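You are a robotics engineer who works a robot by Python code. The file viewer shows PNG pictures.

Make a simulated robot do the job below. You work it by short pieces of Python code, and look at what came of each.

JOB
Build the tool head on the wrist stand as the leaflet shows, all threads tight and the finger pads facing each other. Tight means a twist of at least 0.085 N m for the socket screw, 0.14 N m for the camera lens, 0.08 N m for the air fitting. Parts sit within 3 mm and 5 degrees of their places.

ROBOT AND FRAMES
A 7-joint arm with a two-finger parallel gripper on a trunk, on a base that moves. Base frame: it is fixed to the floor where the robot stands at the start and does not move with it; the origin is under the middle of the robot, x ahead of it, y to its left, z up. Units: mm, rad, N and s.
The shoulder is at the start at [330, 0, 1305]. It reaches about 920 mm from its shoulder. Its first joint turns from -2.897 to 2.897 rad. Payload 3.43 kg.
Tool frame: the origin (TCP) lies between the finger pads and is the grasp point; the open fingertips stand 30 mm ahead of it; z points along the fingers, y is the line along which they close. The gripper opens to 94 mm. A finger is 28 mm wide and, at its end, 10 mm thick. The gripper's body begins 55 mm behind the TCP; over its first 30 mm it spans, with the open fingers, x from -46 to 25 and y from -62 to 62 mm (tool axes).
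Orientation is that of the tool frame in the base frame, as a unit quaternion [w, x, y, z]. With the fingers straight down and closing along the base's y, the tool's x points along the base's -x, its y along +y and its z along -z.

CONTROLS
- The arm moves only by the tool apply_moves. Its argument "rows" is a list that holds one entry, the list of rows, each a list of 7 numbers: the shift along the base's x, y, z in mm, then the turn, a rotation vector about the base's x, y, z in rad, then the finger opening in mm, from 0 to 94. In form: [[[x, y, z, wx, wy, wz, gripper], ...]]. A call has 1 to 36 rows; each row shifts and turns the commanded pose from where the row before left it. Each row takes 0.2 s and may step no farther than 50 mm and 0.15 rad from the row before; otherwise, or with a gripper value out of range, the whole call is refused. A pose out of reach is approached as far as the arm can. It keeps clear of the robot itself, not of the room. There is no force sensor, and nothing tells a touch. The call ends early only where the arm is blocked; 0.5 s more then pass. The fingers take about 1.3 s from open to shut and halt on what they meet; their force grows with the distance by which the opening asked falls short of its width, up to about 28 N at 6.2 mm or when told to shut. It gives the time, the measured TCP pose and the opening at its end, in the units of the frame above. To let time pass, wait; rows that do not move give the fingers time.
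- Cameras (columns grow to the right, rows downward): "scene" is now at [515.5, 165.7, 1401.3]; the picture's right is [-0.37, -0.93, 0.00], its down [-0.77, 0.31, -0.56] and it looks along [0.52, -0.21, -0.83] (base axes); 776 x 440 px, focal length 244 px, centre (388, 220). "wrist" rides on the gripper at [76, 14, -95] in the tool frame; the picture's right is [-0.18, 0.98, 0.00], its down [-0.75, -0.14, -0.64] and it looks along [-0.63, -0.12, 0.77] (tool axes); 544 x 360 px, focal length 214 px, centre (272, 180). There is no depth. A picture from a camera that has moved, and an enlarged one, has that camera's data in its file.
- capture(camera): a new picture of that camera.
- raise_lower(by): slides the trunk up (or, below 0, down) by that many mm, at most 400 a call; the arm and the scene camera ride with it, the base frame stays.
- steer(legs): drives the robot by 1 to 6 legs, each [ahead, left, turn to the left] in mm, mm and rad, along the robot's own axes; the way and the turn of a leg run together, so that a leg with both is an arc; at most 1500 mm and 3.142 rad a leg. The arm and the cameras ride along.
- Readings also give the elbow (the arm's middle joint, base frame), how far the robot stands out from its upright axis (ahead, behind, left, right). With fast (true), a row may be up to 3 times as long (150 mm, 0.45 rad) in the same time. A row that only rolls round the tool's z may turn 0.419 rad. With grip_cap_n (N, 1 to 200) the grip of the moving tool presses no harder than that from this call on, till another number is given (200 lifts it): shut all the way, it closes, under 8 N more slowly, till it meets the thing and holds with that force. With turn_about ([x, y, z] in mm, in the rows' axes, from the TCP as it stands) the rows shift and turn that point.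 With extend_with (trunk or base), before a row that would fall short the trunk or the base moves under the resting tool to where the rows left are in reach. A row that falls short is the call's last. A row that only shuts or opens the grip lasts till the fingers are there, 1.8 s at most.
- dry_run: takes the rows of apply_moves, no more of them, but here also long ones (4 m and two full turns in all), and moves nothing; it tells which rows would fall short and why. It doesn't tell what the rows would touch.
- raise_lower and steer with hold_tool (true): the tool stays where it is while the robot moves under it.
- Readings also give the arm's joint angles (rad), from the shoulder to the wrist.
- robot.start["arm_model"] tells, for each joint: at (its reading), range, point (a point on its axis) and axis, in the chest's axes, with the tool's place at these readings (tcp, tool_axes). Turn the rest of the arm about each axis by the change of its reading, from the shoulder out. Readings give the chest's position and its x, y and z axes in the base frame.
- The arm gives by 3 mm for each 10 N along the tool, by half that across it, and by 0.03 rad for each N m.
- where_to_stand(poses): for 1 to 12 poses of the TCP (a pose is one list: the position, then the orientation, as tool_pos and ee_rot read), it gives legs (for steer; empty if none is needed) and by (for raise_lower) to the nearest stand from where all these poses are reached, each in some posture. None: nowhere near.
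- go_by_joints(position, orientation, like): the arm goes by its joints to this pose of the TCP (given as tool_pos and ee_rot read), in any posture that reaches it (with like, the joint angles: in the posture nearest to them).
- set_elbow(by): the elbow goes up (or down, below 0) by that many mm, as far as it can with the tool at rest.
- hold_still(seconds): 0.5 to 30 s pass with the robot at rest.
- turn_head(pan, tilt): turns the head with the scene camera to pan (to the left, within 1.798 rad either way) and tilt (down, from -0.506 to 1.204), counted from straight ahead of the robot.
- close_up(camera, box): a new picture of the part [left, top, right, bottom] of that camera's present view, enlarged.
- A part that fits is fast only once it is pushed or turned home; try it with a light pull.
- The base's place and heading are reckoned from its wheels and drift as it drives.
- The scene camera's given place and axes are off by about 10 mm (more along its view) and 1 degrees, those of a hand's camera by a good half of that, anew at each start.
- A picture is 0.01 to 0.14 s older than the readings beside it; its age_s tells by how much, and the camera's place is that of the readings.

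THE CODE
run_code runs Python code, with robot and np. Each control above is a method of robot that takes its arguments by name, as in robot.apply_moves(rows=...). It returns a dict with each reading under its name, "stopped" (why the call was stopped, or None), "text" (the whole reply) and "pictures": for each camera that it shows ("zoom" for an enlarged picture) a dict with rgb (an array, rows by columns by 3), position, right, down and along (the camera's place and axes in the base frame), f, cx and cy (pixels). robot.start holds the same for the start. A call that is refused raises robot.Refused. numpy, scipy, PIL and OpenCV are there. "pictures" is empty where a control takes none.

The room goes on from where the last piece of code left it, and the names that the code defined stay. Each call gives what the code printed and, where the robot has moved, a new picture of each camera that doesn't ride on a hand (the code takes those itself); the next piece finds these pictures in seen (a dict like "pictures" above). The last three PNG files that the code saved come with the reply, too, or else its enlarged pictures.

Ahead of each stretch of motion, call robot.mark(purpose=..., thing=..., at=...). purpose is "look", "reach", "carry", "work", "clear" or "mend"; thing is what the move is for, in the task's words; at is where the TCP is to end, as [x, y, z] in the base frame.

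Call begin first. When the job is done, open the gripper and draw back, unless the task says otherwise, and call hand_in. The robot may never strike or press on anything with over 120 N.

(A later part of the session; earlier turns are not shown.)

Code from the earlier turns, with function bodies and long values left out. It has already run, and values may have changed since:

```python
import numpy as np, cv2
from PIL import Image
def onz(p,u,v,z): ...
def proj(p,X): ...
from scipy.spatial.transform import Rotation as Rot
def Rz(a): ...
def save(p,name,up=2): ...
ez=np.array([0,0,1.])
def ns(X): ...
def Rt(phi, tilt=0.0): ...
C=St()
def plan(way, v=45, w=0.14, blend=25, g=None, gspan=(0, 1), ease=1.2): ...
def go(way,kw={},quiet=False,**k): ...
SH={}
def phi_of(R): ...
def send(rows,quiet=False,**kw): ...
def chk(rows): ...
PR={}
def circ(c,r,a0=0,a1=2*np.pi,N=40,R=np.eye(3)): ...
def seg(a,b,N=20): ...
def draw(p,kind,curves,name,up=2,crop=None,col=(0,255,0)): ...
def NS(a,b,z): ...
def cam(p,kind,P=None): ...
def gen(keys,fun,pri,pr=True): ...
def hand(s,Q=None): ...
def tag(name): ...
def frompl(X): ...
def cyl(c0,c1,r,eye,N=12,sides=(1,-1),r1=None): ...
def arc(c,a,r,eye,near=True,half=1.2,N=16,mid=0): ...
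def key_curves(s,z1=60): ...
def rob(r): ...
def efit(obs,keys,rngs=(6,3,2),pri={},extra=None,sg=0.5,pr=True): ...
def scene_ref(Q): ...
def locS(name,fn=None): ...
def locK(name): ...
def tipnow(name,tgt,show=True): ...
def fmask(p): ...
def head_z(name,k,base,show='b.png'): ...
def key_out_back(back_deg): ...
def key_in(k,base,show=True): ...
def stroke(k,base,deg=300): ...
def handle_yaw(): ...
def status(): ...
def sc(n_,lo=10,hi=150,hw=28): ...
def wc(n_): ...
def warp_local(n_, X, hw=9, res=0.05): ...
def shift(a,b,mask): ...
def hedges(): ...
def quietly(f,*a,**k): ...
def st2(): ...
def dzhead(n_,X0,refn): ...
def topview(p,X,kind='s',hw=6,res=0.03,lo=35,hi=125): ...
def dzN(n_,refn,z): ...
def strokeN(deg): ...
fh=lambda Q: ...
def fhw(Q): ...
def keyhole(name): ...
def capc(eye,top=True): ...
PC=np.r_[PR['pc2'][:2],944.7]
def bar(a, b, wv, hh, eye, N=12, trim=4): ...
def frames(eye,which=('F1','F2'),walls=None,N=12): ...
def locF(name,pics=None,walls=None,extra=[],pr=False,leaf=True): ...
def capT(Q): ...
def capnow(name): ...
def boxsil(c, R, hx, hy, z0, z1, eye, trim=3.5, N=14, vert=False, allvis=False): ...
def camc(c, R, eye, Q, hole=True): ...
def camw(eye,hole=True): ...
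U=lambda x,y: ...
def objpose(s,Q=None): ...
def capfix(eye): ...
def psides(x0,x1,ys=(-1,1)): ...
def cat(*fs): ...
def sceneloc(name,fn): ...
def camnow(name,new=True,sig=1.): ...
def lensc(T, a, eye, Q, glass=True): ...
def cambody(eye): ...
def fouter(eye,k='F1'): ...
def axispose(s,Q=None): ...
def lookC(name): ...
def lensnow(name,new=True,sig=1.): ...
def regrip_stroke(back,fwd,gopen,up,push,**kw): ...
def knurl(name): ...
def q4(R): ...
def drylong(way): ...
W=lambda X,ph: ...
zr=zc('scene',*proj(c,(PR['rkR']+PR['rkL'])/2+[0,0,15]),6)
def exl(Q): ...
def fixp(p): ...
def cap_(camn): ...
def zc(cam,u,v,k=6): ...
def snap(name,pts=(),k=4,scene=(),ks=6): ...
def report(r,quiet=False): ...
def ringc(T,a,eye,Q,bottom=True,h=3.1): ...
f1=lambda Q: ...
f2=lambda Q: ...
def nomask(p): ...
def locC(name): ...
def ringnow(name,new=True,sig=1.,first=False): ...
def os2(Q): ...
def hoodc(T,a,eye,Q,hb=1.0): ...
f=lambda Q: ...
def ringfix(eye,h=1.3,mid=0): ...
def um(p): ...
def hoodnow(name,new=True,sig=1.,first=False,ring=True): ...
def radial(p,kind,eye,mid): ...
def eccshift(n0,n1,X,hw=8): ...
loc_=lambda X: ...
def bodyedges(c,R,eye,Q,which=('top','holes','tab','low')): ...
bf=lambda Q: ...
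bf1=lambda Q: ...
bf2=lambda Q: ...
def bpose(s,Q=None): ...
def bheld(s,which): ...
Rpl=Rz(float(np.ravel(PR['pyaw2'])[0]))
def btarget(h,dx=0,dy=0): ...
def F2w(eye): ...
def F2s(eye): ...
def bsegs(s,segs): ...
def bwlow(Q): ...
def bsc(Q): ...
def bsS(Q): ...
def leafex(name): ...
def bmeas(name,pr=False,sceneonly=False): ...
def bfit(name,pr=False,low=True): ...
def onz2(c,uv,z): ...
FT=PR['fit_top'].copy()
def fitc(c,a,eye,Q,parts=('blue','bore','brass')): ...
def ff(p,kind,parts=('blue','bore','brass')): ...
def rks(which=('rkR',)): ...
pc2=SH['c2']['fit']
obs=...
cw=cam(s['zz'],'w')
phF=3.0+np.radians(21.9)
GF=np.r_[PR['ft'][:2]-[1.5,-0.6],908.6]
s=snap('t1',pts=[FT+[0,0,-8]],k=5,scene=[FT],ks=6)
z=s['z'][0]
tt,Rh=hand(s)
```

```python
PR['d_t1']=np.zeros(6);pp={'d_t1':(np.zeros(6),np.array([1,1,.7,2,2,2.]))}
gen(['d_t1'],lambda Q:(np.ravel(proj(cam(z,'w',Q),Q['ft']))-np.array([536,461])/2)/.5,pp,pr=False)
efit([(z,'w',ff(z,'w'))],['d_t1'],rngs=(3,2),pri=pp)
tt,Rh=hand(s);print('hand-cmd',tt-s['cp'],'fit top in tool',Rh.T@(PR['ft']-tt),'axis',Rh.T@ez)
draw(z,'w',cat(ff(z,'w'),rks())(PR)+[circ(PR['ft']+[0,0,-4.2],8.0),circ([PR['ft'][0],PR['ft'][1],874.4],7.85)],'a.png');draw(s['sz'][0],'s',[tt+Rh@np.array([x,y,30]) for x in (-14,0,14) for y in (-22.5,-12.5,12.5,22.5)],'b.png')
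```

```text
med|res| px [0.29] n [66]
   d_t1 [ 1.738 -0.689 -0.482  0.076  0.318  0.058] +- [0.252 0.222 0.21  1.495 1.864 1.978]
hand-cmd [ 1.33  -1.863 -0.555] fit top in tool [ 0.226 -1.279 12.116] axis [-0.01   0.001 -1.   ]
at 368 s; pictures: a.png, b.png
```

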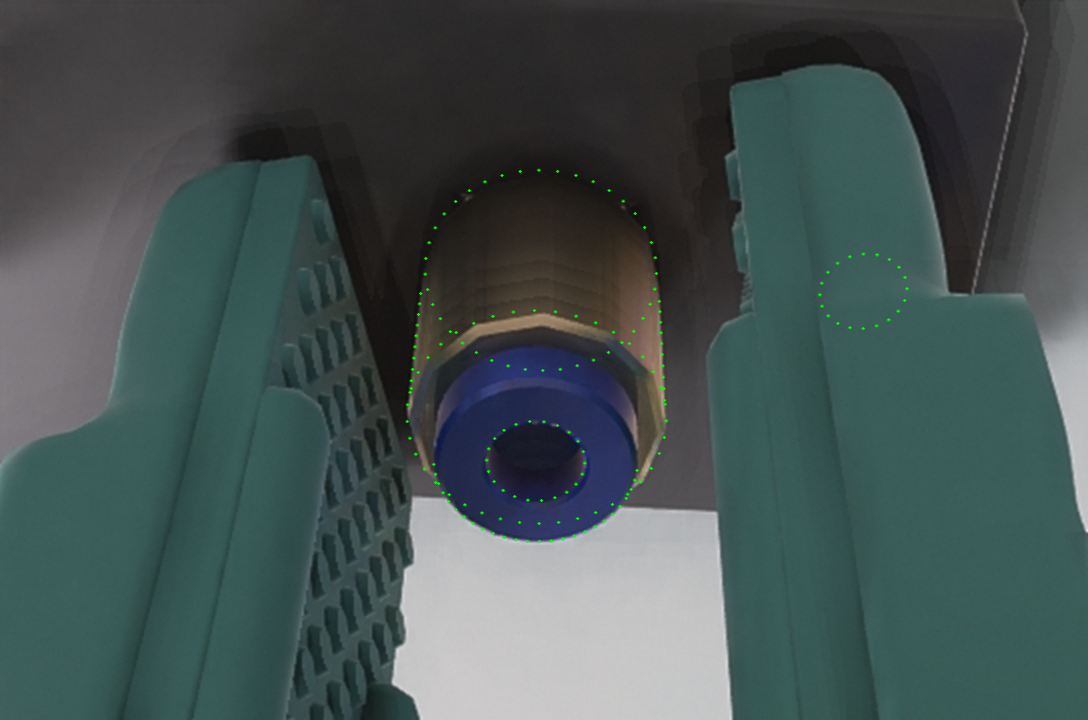

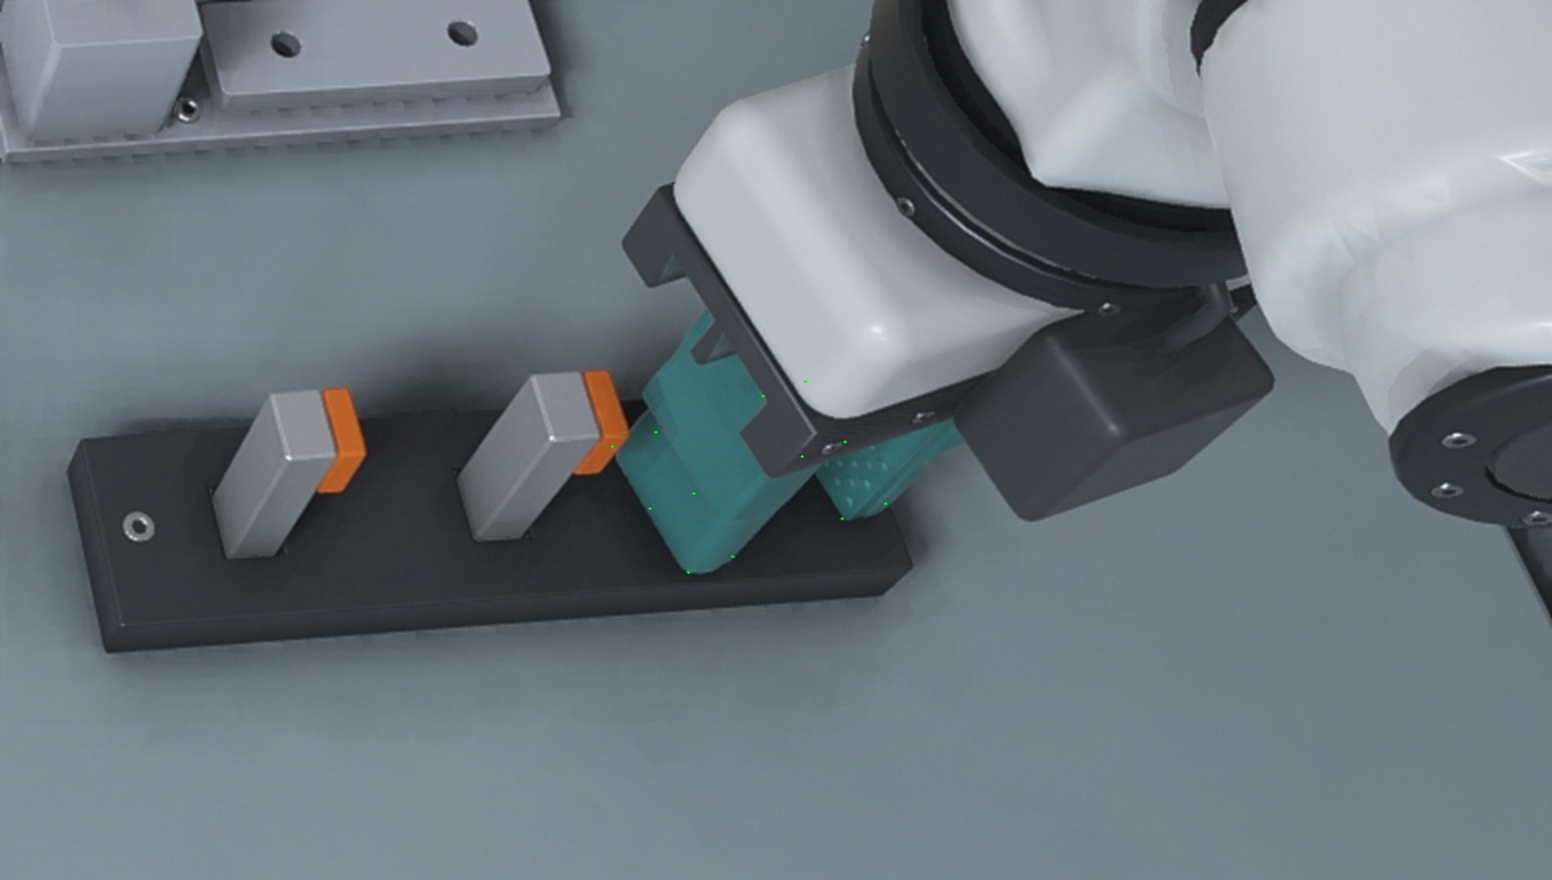

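```python
d=Rh[:,1]*-1.15+Rh[:,0]*0.3
send([[d[0],d[1],0,0,0,0,20],[0,0,0,0,0,0,0]],grip_cap_n=200)
s=snap('t2',pts=[FT+[0,0,-8]],k=5);tag('t2');z=s['z'][0]
PR['op']=np.array([0.,-0.2,12.1]);PR['oa']=np.array([0.01,0.])
def fheld(s,parts=('blue','bore','brass')):
    eye=cam(s['w'],'w')['position']
    def f(Q):
        c,a=axispose(s,Q);return fitc(c,-a,eye,Q,parts)
    return f
efit([(z,'w',fheld(s))],['op'],rngs=(5,3,2),pri={'op':(np.array([0,0,12.1]),np.array([2,2,.4]))})
draw(z,'w',fheld(s)(PR),'a.png')
```

```text
t=368.6 cmd [ 961.484 -447.107  908.6  ] meas-cmd [ 0.116 -2.393  0.7  ] rot(mrad) [-1.761  8.053  5.44 ] open 14.4 q [ 1.36   1.564 -2.311  2.307  1.023 -1.058 -1.988] elb [750.9, -650.1, 1296.6] trunk 93.0 
med|res| px [0.56] n [45]
   op [-0.995 -0.223 12.704] +- [0.209 0.059 0.292]
at 369 s; pictures: scene, a.png
```

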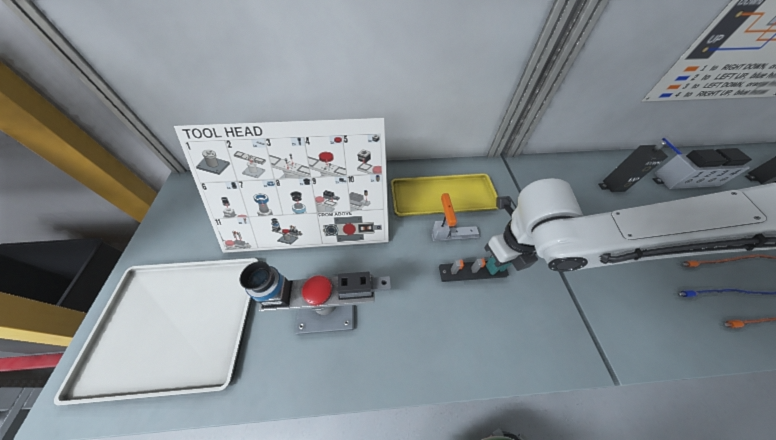

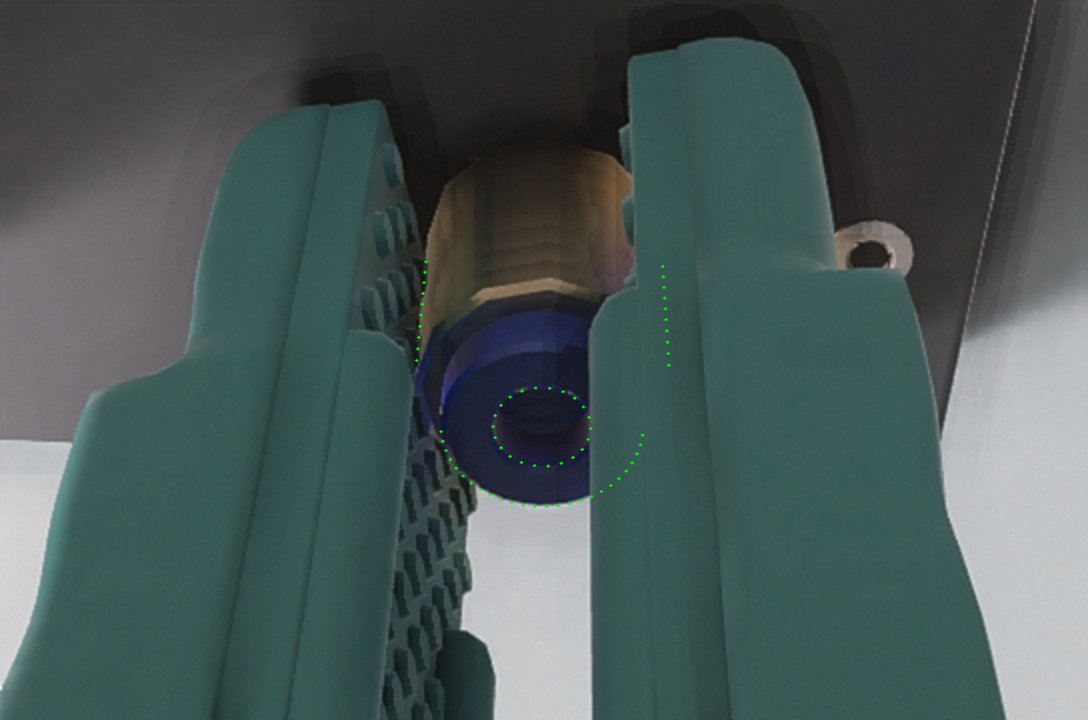

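```python
s0=SH['t0'];zs=s0['sz'][0];eS=cam(zs,'s')['position']
kk=sceneloc('t0',cat(F2s(eS),capfix(eS),psides(20,100,(-1,)),psides(22,38,(1,))))
def Bf(which): return lambda Q:bodyedges(Q['B'],Rz(Q['Byaw'][0]),None,Q,which)
B0=PR['B'].copy()
efit([(zs,'s',Bf(('top','holes','tab')))],['B','Byaw'],rngs=(3,2),pri={'B':(B0,np.array([1,1,.1]))})
print(Rpl.T@(PR['B']-PC),PR['Byaw']-PR['pyaw2'],PR['btab'],PR['bh'])
HT=PR['B']+Rz(PR['Byaw'][0])@[PR['btab'][3],0,PR['btab'][2]];print('HT',HT)
draw(zs,'s',cat(Bf(('top','holes','tab')),F2s(eS))(PR),'a.png')
phT=4.71
PR['op']=np.array([-0.6,-0.2,12.2])
PH=HT+[0,0,12.2+21.5+7+6]-Rt(phT)@[PR['op'][0],PR['op'][1],0]-[1.2,-1.2,-1]
way=[(C.p+[0,0,16],C.R),(C.p+[0,0,60],Rt(phF+.2)),(NS(1040,-85,1010),Rt(3.85)),(NS(1008,85,1035),Rt(4.5)),(PH+[0,0,14],Rt(phT)),(PH,Rt(phT))]
rows=plan(way,v=38,blend=16)
P=C.p+np.cumsum(np.array(rows)[:,:3],0)
print(np.round([np.r_[ns(p)[:2],p[2]] for p in P],1),chk(rows))
print(chk(rows+[[0,0,-12,0,0,0,0]]+[[0,0,0,0,0,-.4,0]]*15))
```

```text
med|res| px [0.18] n [191]
   B [1011.441 -123.392  986.548] +- [0.041 0.022 0.094]
   Byaw [-1.864] +- [0.001]
[74.084 -0.218 41.848] [0.004] [ 67.744  11.979 -20.33   56.001   5.176] [17.038  5.63   7.456]
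HT [ 995.277 -177.01   966.219]
[[1050.7 -142.9  923.1]
 [1050.7 -142.9  953. ]
 [1048.2 -129.5  978.2]
 [1042.9 -100.8  998.7]
 [1037.1  -69.4 1012.3]
 [1030.5  -34.7 1017.4]
 [1024.     0.1 1022.5]
 [1017.5   34.8 1027.6]
 [1010.9   69.5 1032.7]
 [1005.8   99.5 1032.5]
 [1002.2  123.8 1025.7]
 [1001.8  126.5 1013.9]] every row is in reach
would fall short: row 28 (row 28: joint 6, 7 at its end (1 is at the shoulder); short by 1.0 mm and 0.052 rad; another posture of the arm reaches the last pose; with extend_with the robot looks for a place from which the rows are in reach)
at 369 s; pictures: scene, a.png
```

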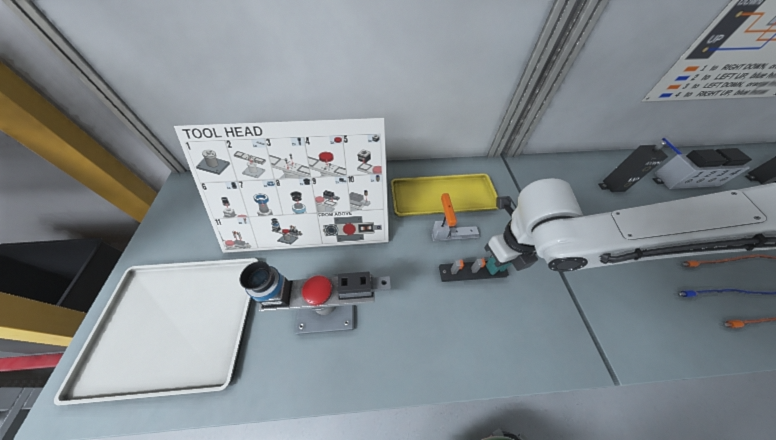

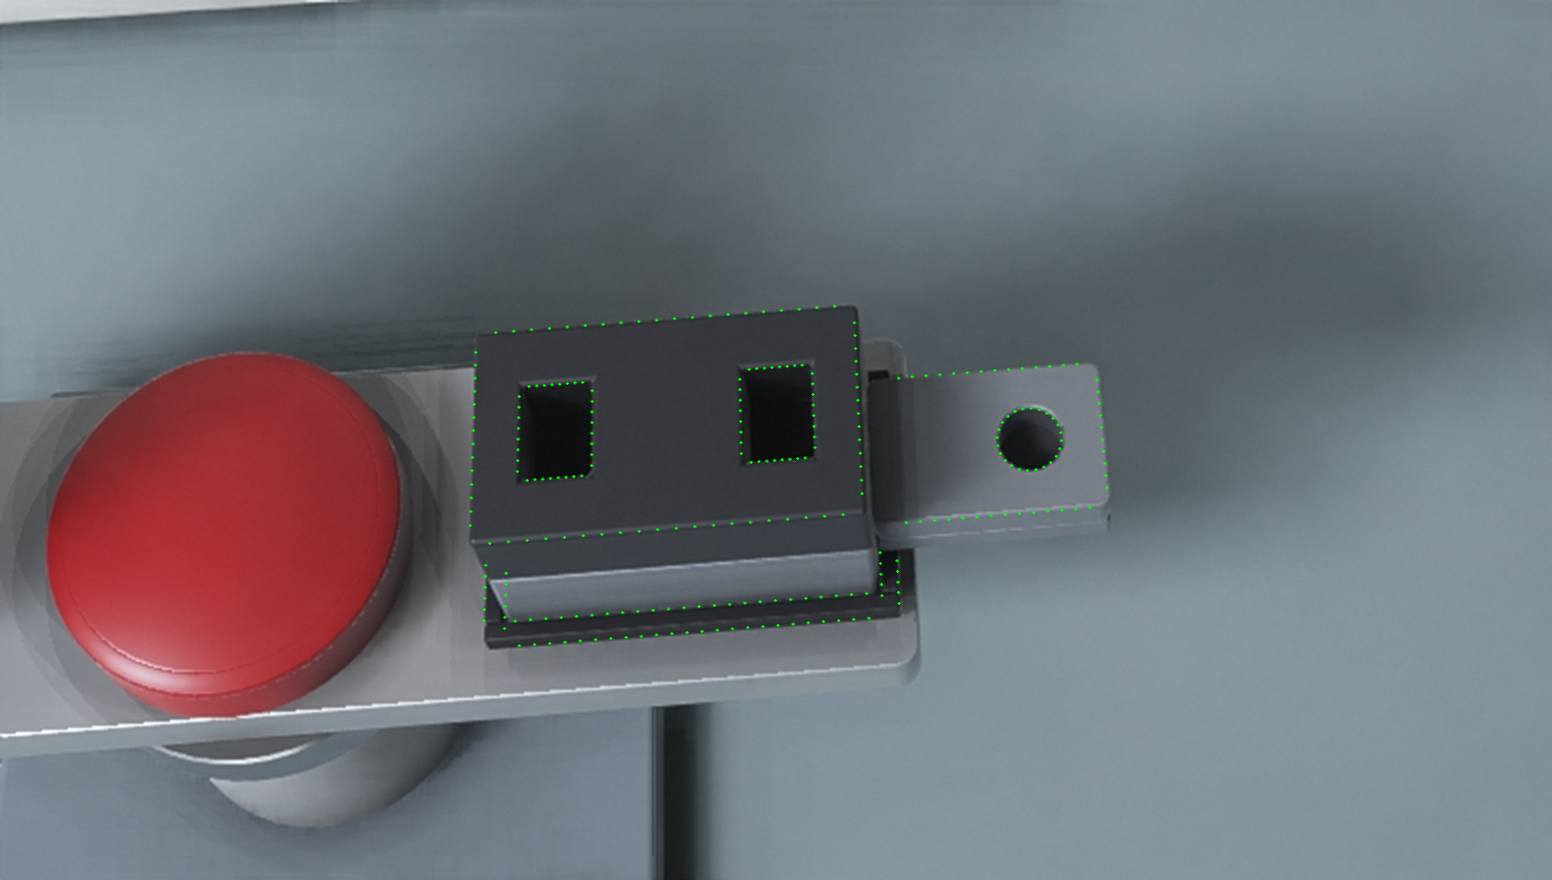

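```python
robot.mark(purpose='carry',thing='air fitting',at=[float(v) for v in PH+[0,0,-9]])
send(rows)
s=snap('t3',pts=[HT+[0,0,14],PR['B']+[0,0,-3]],k=5,scene=[frompl([110,0,30])],ks=6);tag('t3')
s['z'][1]=zc('wrist',*proj(cam(s['w'],'w'),PR['B']),2.2);s['z'][1]['shot']='d_t3'
draw(s['z'][0],'w',cat(fheld(s),Bf(('tab','top')))(PR),'a.png');draw(s['z'][1],'w',Bf(('top','holes','tab'))(PR),'b.png');save(s['sz'][0],'c.png')
```

```text
t=371.4 cmd [ 994.447 -175.296 1013.919] meas-cmd [-1.647 -3.004 -2.119] rot(mrad) [-9.999  0.093  8.656] open 14.4 q [ 0.637  1.749 -2.037  2.431  1.326 -1.141 -2.613] elb [965.5, -485.7, 1367.2] trunk 101.0
at 371 s; pictures: scene, a.png, b.png, c.png
```

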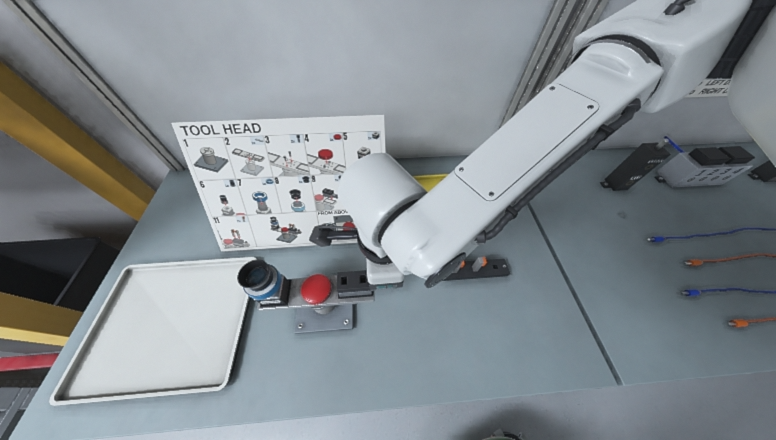

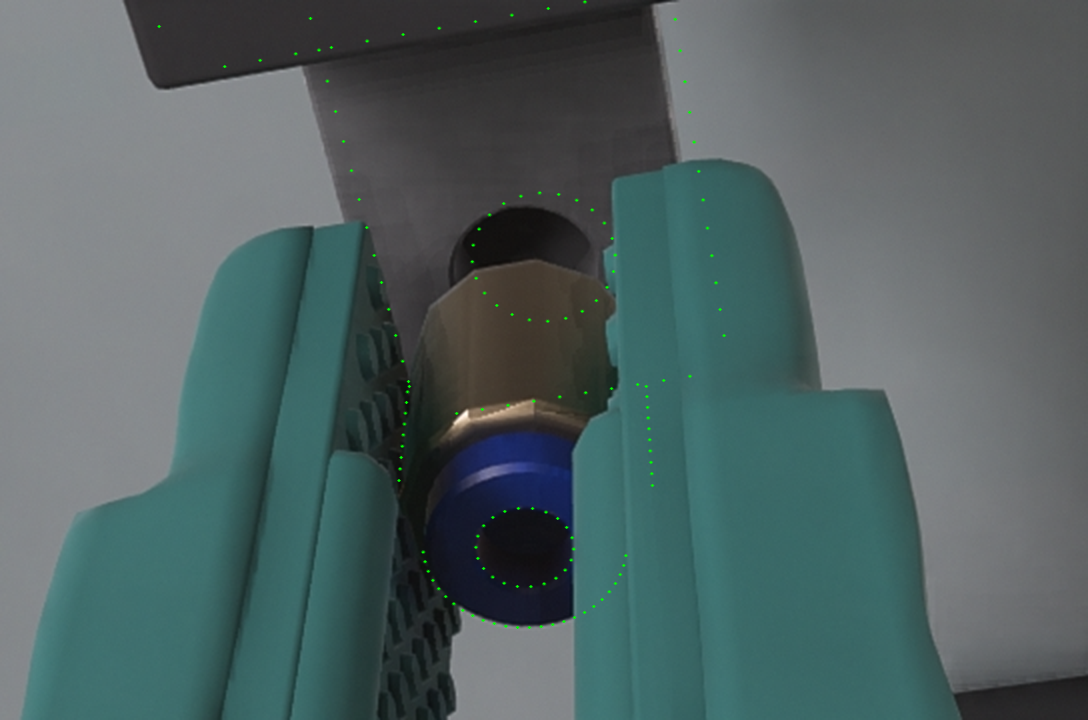

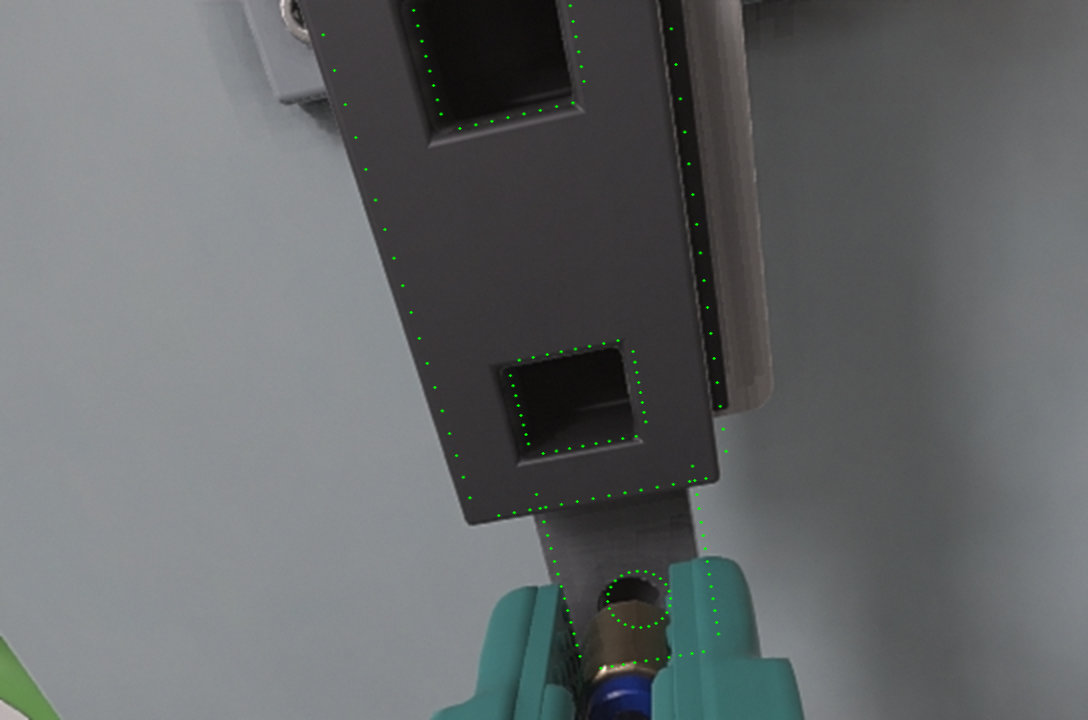

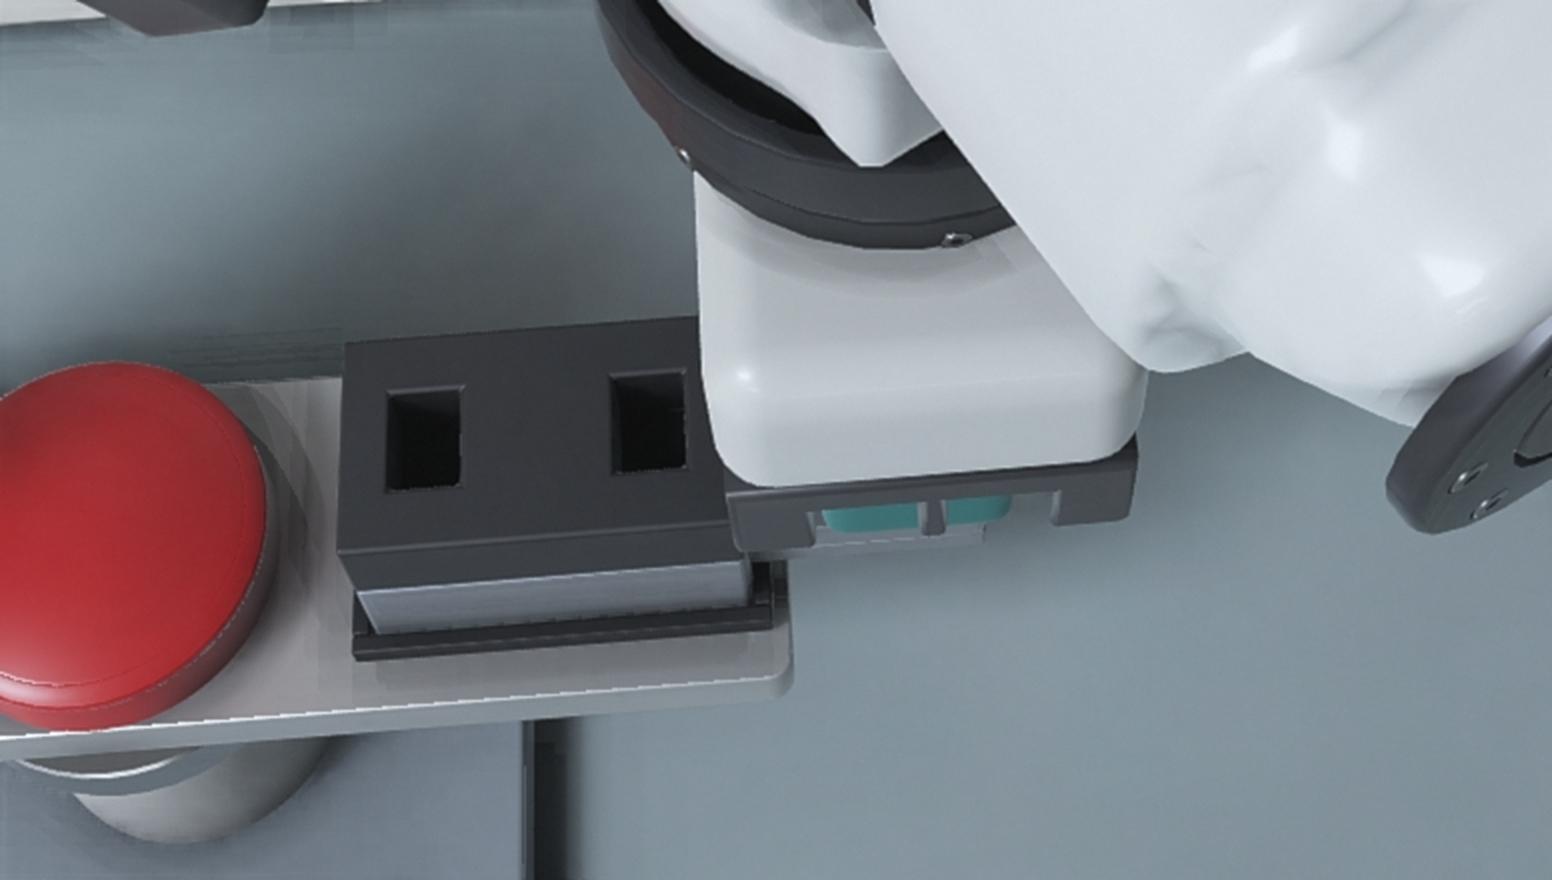

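```python
def Bloc(segs): return lambda Q:[x@Rz(Q['Byaw'][0]).T+Q['B'] for x in segs(Q)]
def topA(Q):
    hx,hy=Q['bd'];x0,a,b=Q['bh']
    return [seg([-16,hy,0],[hx-3,hy,0],24),seg([-16,-hy,0],[hx-3,-hy,0],24),seg([hx,-hy+2,0],[hx,hy-2,0],20)]
def tabA(Q):
    x1,ty,tz,xh,rh=Q['btab']
    return [seg([43,ty,tz],[53,ty,tz],10),seg([43,-ty,tz],[53,-ty,tz],10)]
def holeA(Q):
    x1,ty,tz,xh,rh=Q['btab']
    return [circ([xh,0,tz],Q['hro'][0],np.pi-1.3,np.pi+1.3,N=20)]
PR['hro']=np.array([5.42])
s=SH['t3'];z0,z1=s['z']
pp={'d_t3':(np.zeros(6),np.array([1.5,1.5,1,2,2,2.]))}
PR['d_t3']=np.zeros(6)
def clicks(Q):
    hx,hy=Q['bd'];Rb=Rz(Q['Byaw'][0])
    r=[proj(cam(z1,'w',Q),Q['B']+Rb@[hx,-hy,0])-np.array([467,526])/2,proj(cam(z1,'w',Q),Q['B']+Rb@[hx,hy,0])-np.array([720,481])/2]
    return np.concatenate([np.ravel(x) for x in r])
print(clicks(PR))
gen(['d_t3'],clicks,pp,pr=False)
efit([(z1,'w',Bloc(topA)),(z1,'w',Bf(('holes',))),(z0,'w',Bloc(tabA)),(z0,'w',Bloc(holeA))],['d_t3','hro'],rngs=(6,4,2),pri=pp)
tt,Rh=hand(s);print('hand-cmd',tt-s['cp'],Rot.from_matrix(Rh@s['cR'].T).as_rotvec()*1000,'hole in tool',Rh.T@(HT-tt),'up',Rh.T@ez)
PR['fz']=np.array([-21.5])
def fbot(s):
    def f(Q):
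        c,a=axispose(s,Q);t_,R_=hand(s,Q);cb=c-a*Q['fz'][0];L=[]
        V=[cb+8.0*(R_[:,0]*np.cos(w)+R_[:,1]*np.sin(w)) for w in np.radians(np.array([-45,-15,15,45])+Q['fph'][0])]
        return [seg(V[i]*.85+V[i+1]*.15,V[i]*.15+V[i+1]*.85,6) for i in range(3)]
    return f
PR['fph']=np.array([0.])
draw(z0,'w',cat(fheld(s),fbot(s),Bloc(topA),Bloc(tabA),Bloc(holeA))(PR),'a.png');draw(z1,'w',Bf(('top','holes','tab'))(PR),'b.png')
```

```text
[ 4.896 -3.243  4.571 -3.392]
med|res| px [0.28, 0.31, 0.12, 0.23] n [58, 52, 12, 18]
   d_t3 [ 1.425  0.122 -0.417 -0.134  0.127  0.976] +- [0.182 0.192 0.13  1.615 1.549 0.719]
   hro [5.072] +- [0.052]
hand-cmd [ 1.182 -1.438 -2.026] [-8.443 -0.495 10.24 ] hole in tool [-0.003 -0.391 45.674] up [-0.008  0.003 -1.   ]
at 371 s; pictures: a.png, b.png
```

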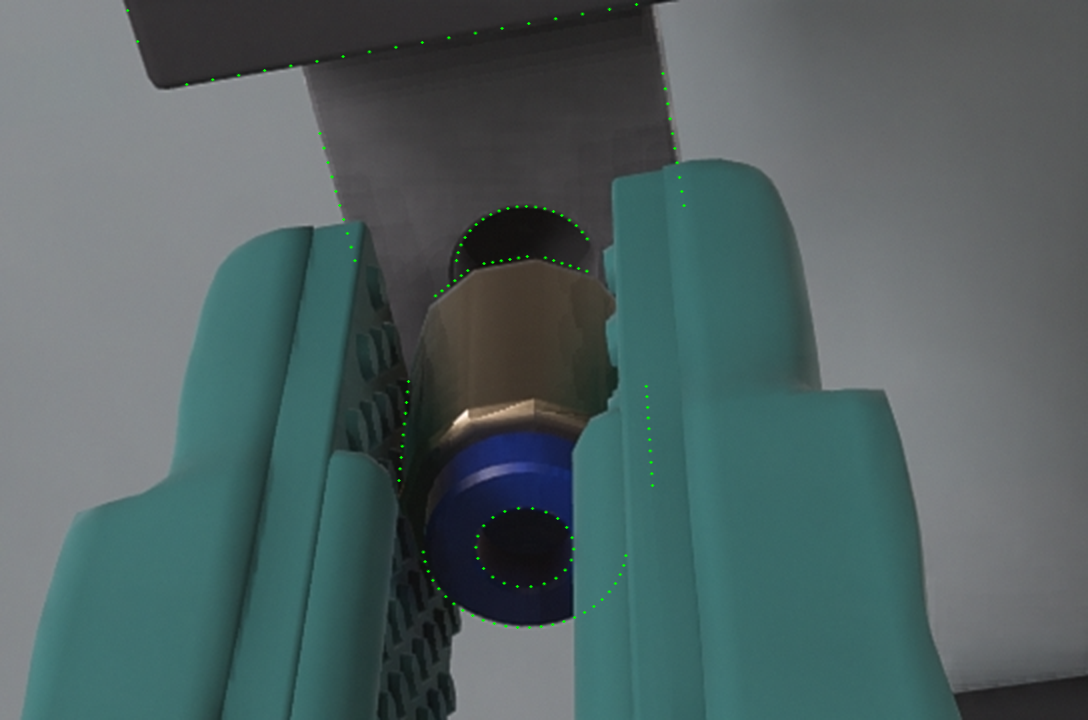

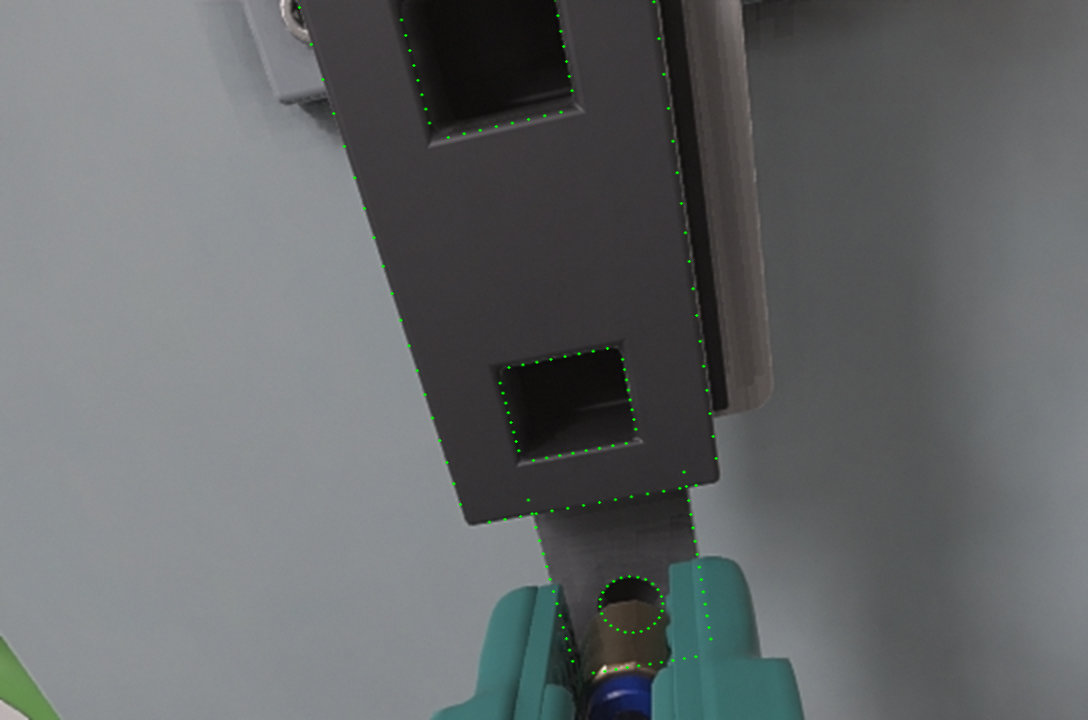

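```python
def tabvis(s,hole=False):
    # visible parts of the body's top and tab, for any roll of the hand
    def f(Q):
        L=Bf(('top','holes'))(Q);x1,ty,tz,xh,rh=Q['btab']
        L+=Bloc(lambda Q:[seg([43,ty,tz],[x1-3,ty,tz],14),seg([43,-ty,tz],[x1-3,-ty,tz],14),seg([x1,-ty+3,tz],[x1,ty-3,tz],10)])(Q)
        return L
    return f
def tmeas(name,fit=True,guess=(1.2,-1.4,-1.5),show=True):
    s=snap(name,pts=[HT+[0,0,12]],k=5,scene=[frompl([110,0,30])],ks=6)
    s['z'].append(zc('wrist',*proj(cam(s['w'],'w'),PR['B']+Rpl@[8,0,0]),2.2));tag(name);dk='d_'+name
    z0,z1=s['z'];pp={dk:(np.zeros(6),np.array([1.5,1.5,1,2,2,2.]))}
    t_,_=hand(s);g=np.array(guess,float);PR[dk][:2]=(s['cp']+g-t_)[:2]
    efit([(z1,'w',Bloc(topA)),(z1,'w',Bf(('holes',))),(z0,'w',Bloc(tabA))],[dk],rngs=(8,5,3,2),pri=pp,pr=False)
    if fit: efit([(z0,'w',cat(fheld(s,('blue','bore')),fbot(s)))],['op','oa'],rngs=(4,2),pri={'op':(PR['op'].copy(),np.array([.15,.15,1])),'oa':(PR['oa'].copy(),np.ones(2)*.01)},pr=False)
    t_,R_=hand(s);c,a=axispose(s);sh=c+a*21.5
    print('phi %.2f'%phi_of(R_),'hand-cmd',t_-s['cp'],'rot',Rot.from_matrix(R_@s['cR'].T).as_rotvec()*1000,'shoulder-hole (plate)',Rpl.T@(sh-HT),'op',PR['op'],'oa',PR['oa'])
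    if show:
        draw(z0,'w',cat(fheld(s),fbot(s),Bloc(topA),Bloc(tabA),Bloc(holeA))(PR),'a.png');draw(z1,'w',Bf(('top','holes','tab'))(PR),'b.png')
    return s
efit([(z0,'w',cat(fheld(s,('blue','bore')),fbot(s)))],['op','oa','fph'],rngs=(4,2),pri={'op':(np.array([-.5,-.2,12.2]),np.array([1,1,.3])),'oa':(np.array([.01,0]),np.ones(2)*.01)})
c,a=axispose(s);st=c+a*27;print('stub-hole in tool axes',Rh.T@(st-HT))
d=HT-st;d[2]=0;print(d)
send([list(d+[0,0,-2.5])+[0,0,0,0],[0,0,-3,0,0,0,0],[0,0,-2.7,0,0,0,0]])
s=tmeas('t4')
```

```text
med|res| px [0.16] n [48]
   op [-1.035 -0.204 12.82 ] +- [0.157 0.047 0.218]
   oa [ 0.003 -0.002] +- [0.002 0.002]
   fph [-0.891] +- [0.997]
stub-hole in tool axes [-0.966  0.136 -5.854]
[0.151 0.915 0.   ]
t=372.2 cmd [ 994.598 -174.381 1005.719] meas-cmd [-1.398 -2.919 -0.119] rot(mrad) [-8.388  1.278  8.656] open 14.4 q [ 0.632  1.737 -2.051  2.423  1.311 -1.14  -2.611] elb [967.2, -486.1, 1357.6] trunk 101.0 
phi -1.56 hand-cmd [ 1.298 -1.353 -0.05 ] rot [-7.464  2.405  9.738] shoulder-hole (plate) [ 0.152 -0.082  4.926] op [-1.245 -0.261 13.036] oa [-0.002 -0.002]
at 372 s; pictures: scene, a.png, b.png
```

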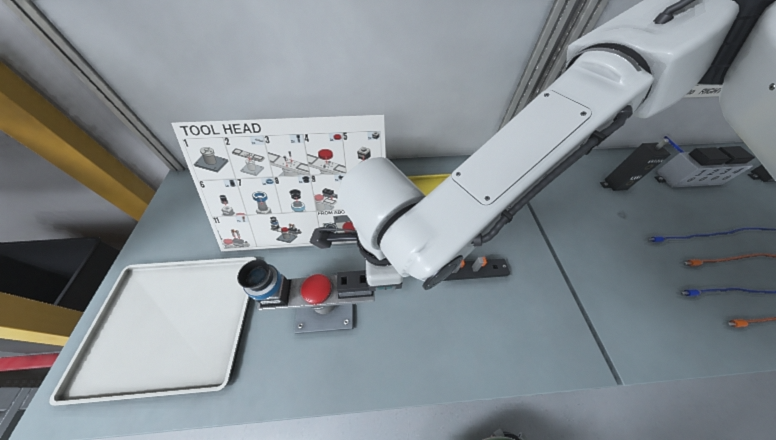

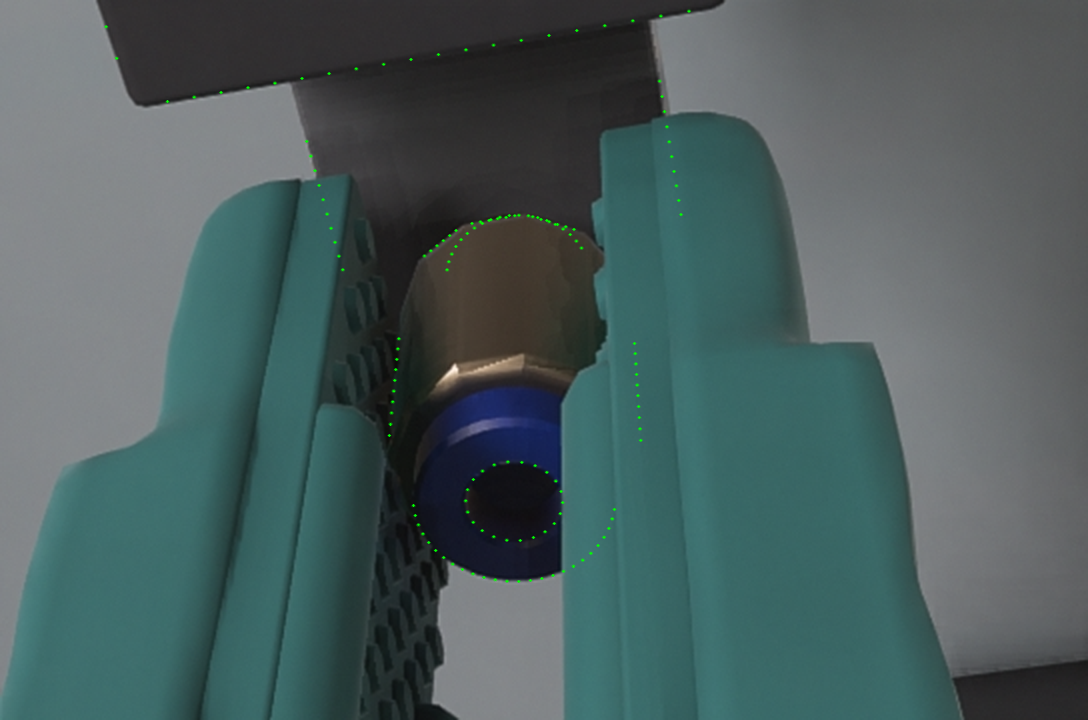

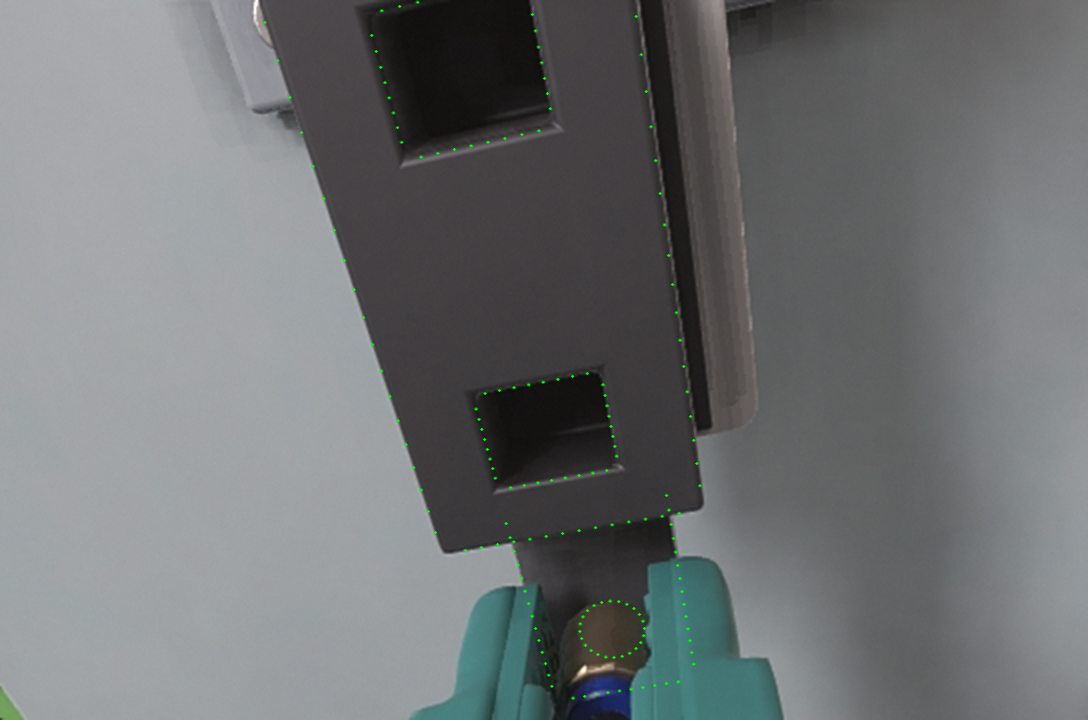

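```python
im=SH['t3']['z'][0]['rgb'][85:175,205:325].astype(float)
im=np.clip((im/90.)**.7*255,0,255).astype(np.uint8)
Image.fromarray(im).resize((1080,810),Image.BICUBIC).save('a.png')
im=SH['b1']['sz'][0]['rgb'][130:290,70:200]
print(SH['b1']['sz'][0]['rgb'].shape)
Image.fromarray(im).resize((910,1120),Image.LANCZOS).save('b.png')
```

```text
(440, 776, 3)
at 372 s; pictures: a.png, b.png
```

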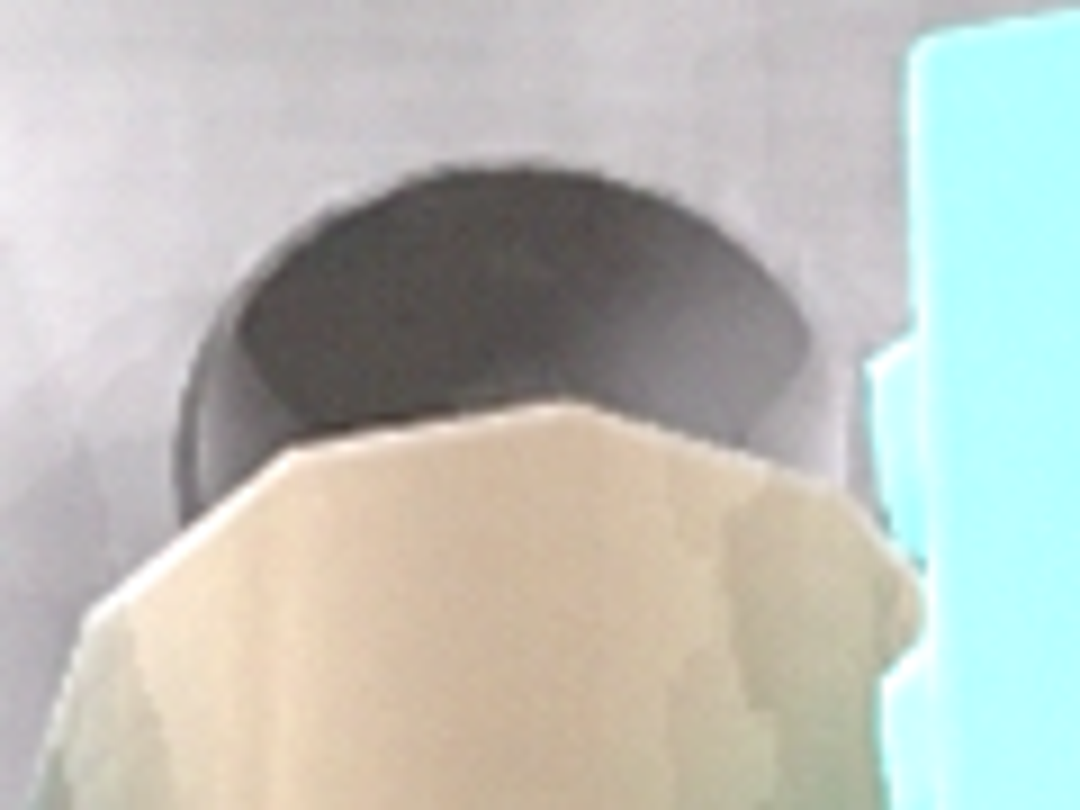

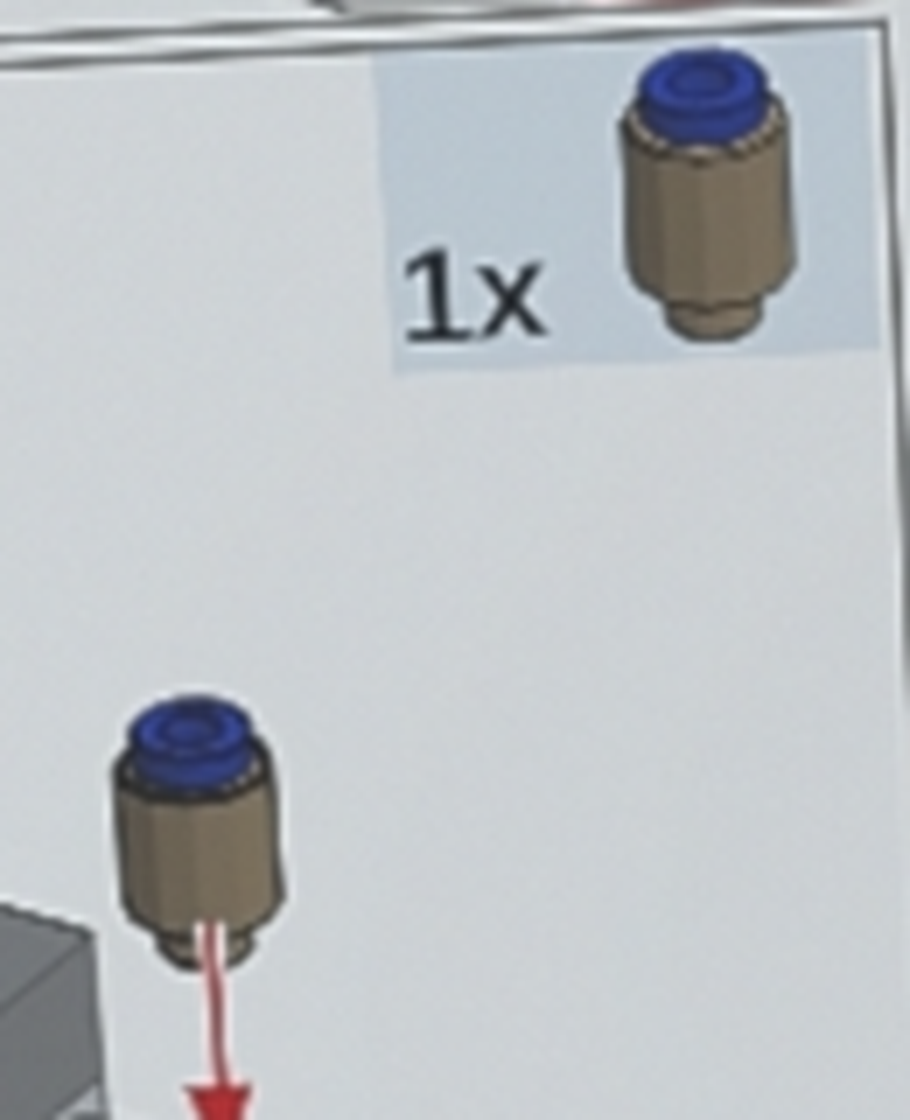

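```python
def turn_fit(dphi,off,step=0.38,**kw):
    # roll about a vertical axis through the tool point off (x,y)
    N=int(np.ceil(abs(dphi)/step+1));wv=np.ones(N);wv[0]=wv[-1]=.5;wv=wv/wv.sum()*dphi
    o=C.R@np.r_[off,0.];o[2]=0;rows=[[0,0,0,0,0,float(a),float(C.g)] for a in wv]
    r=robot.apply_moves(rows=[rows],turn_about=[float(v) for v in o],**kw)
    C.p=C.p+o-Rz(dphi)@o;C.R=Rz(dphi)@C.R;report(r)
    if r['stopped']: print(r['text'])
    return r
robot.mark(purpose='work',thing='air fitting',at=[float(v) for v in C.p+[0,0,-3]])
OFF=np.array([-0.9,-0.2])
try: turn_fit(-np.pi,OFF,grip_cap_n=12)
except robot.Refused as ex:
    print('refused',ex)
    turn_fit(-np.pi,OFF,grip_cap_n=12,fast=True)
def topB(Q):
    hx,hy=Q['bd'];return [seg([hx,-hy+2,0],[hx,hy-2,0],20),seg([-hx+3,hy,0],[hx-3,hy,0],24),seg([-hx+3,-hy,0],[hx-3,-hy,0],24)]
s=snap('t5',pts=[HT+[0,0,12]],k=4,scene=[frompl([110,0,30])],ks=6);tag('t5')
draw(s['z'][0],'w',cat(fheld(s),fbot(s),Bf(('top','holes','tab')))(PR),'a.png');save(s['w'],'b.png');save(s['sz'][0],'c.png')
```

```text
t=374.6 cmd [ 993.68  -175.981 1005.719] meas-cmd [ 0.82  -2.619 -0.619] rot(mrad) [3.224 2.371 7.05 ] open 14.6 q [ 0.75   1.417 -1.864  2.423  1.25  -1.492  0.431] elb [938.3, -516.6, 1246.4] trunk 101.0
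at 375 s; pictures: scene, a.png, b.png, c.png
```

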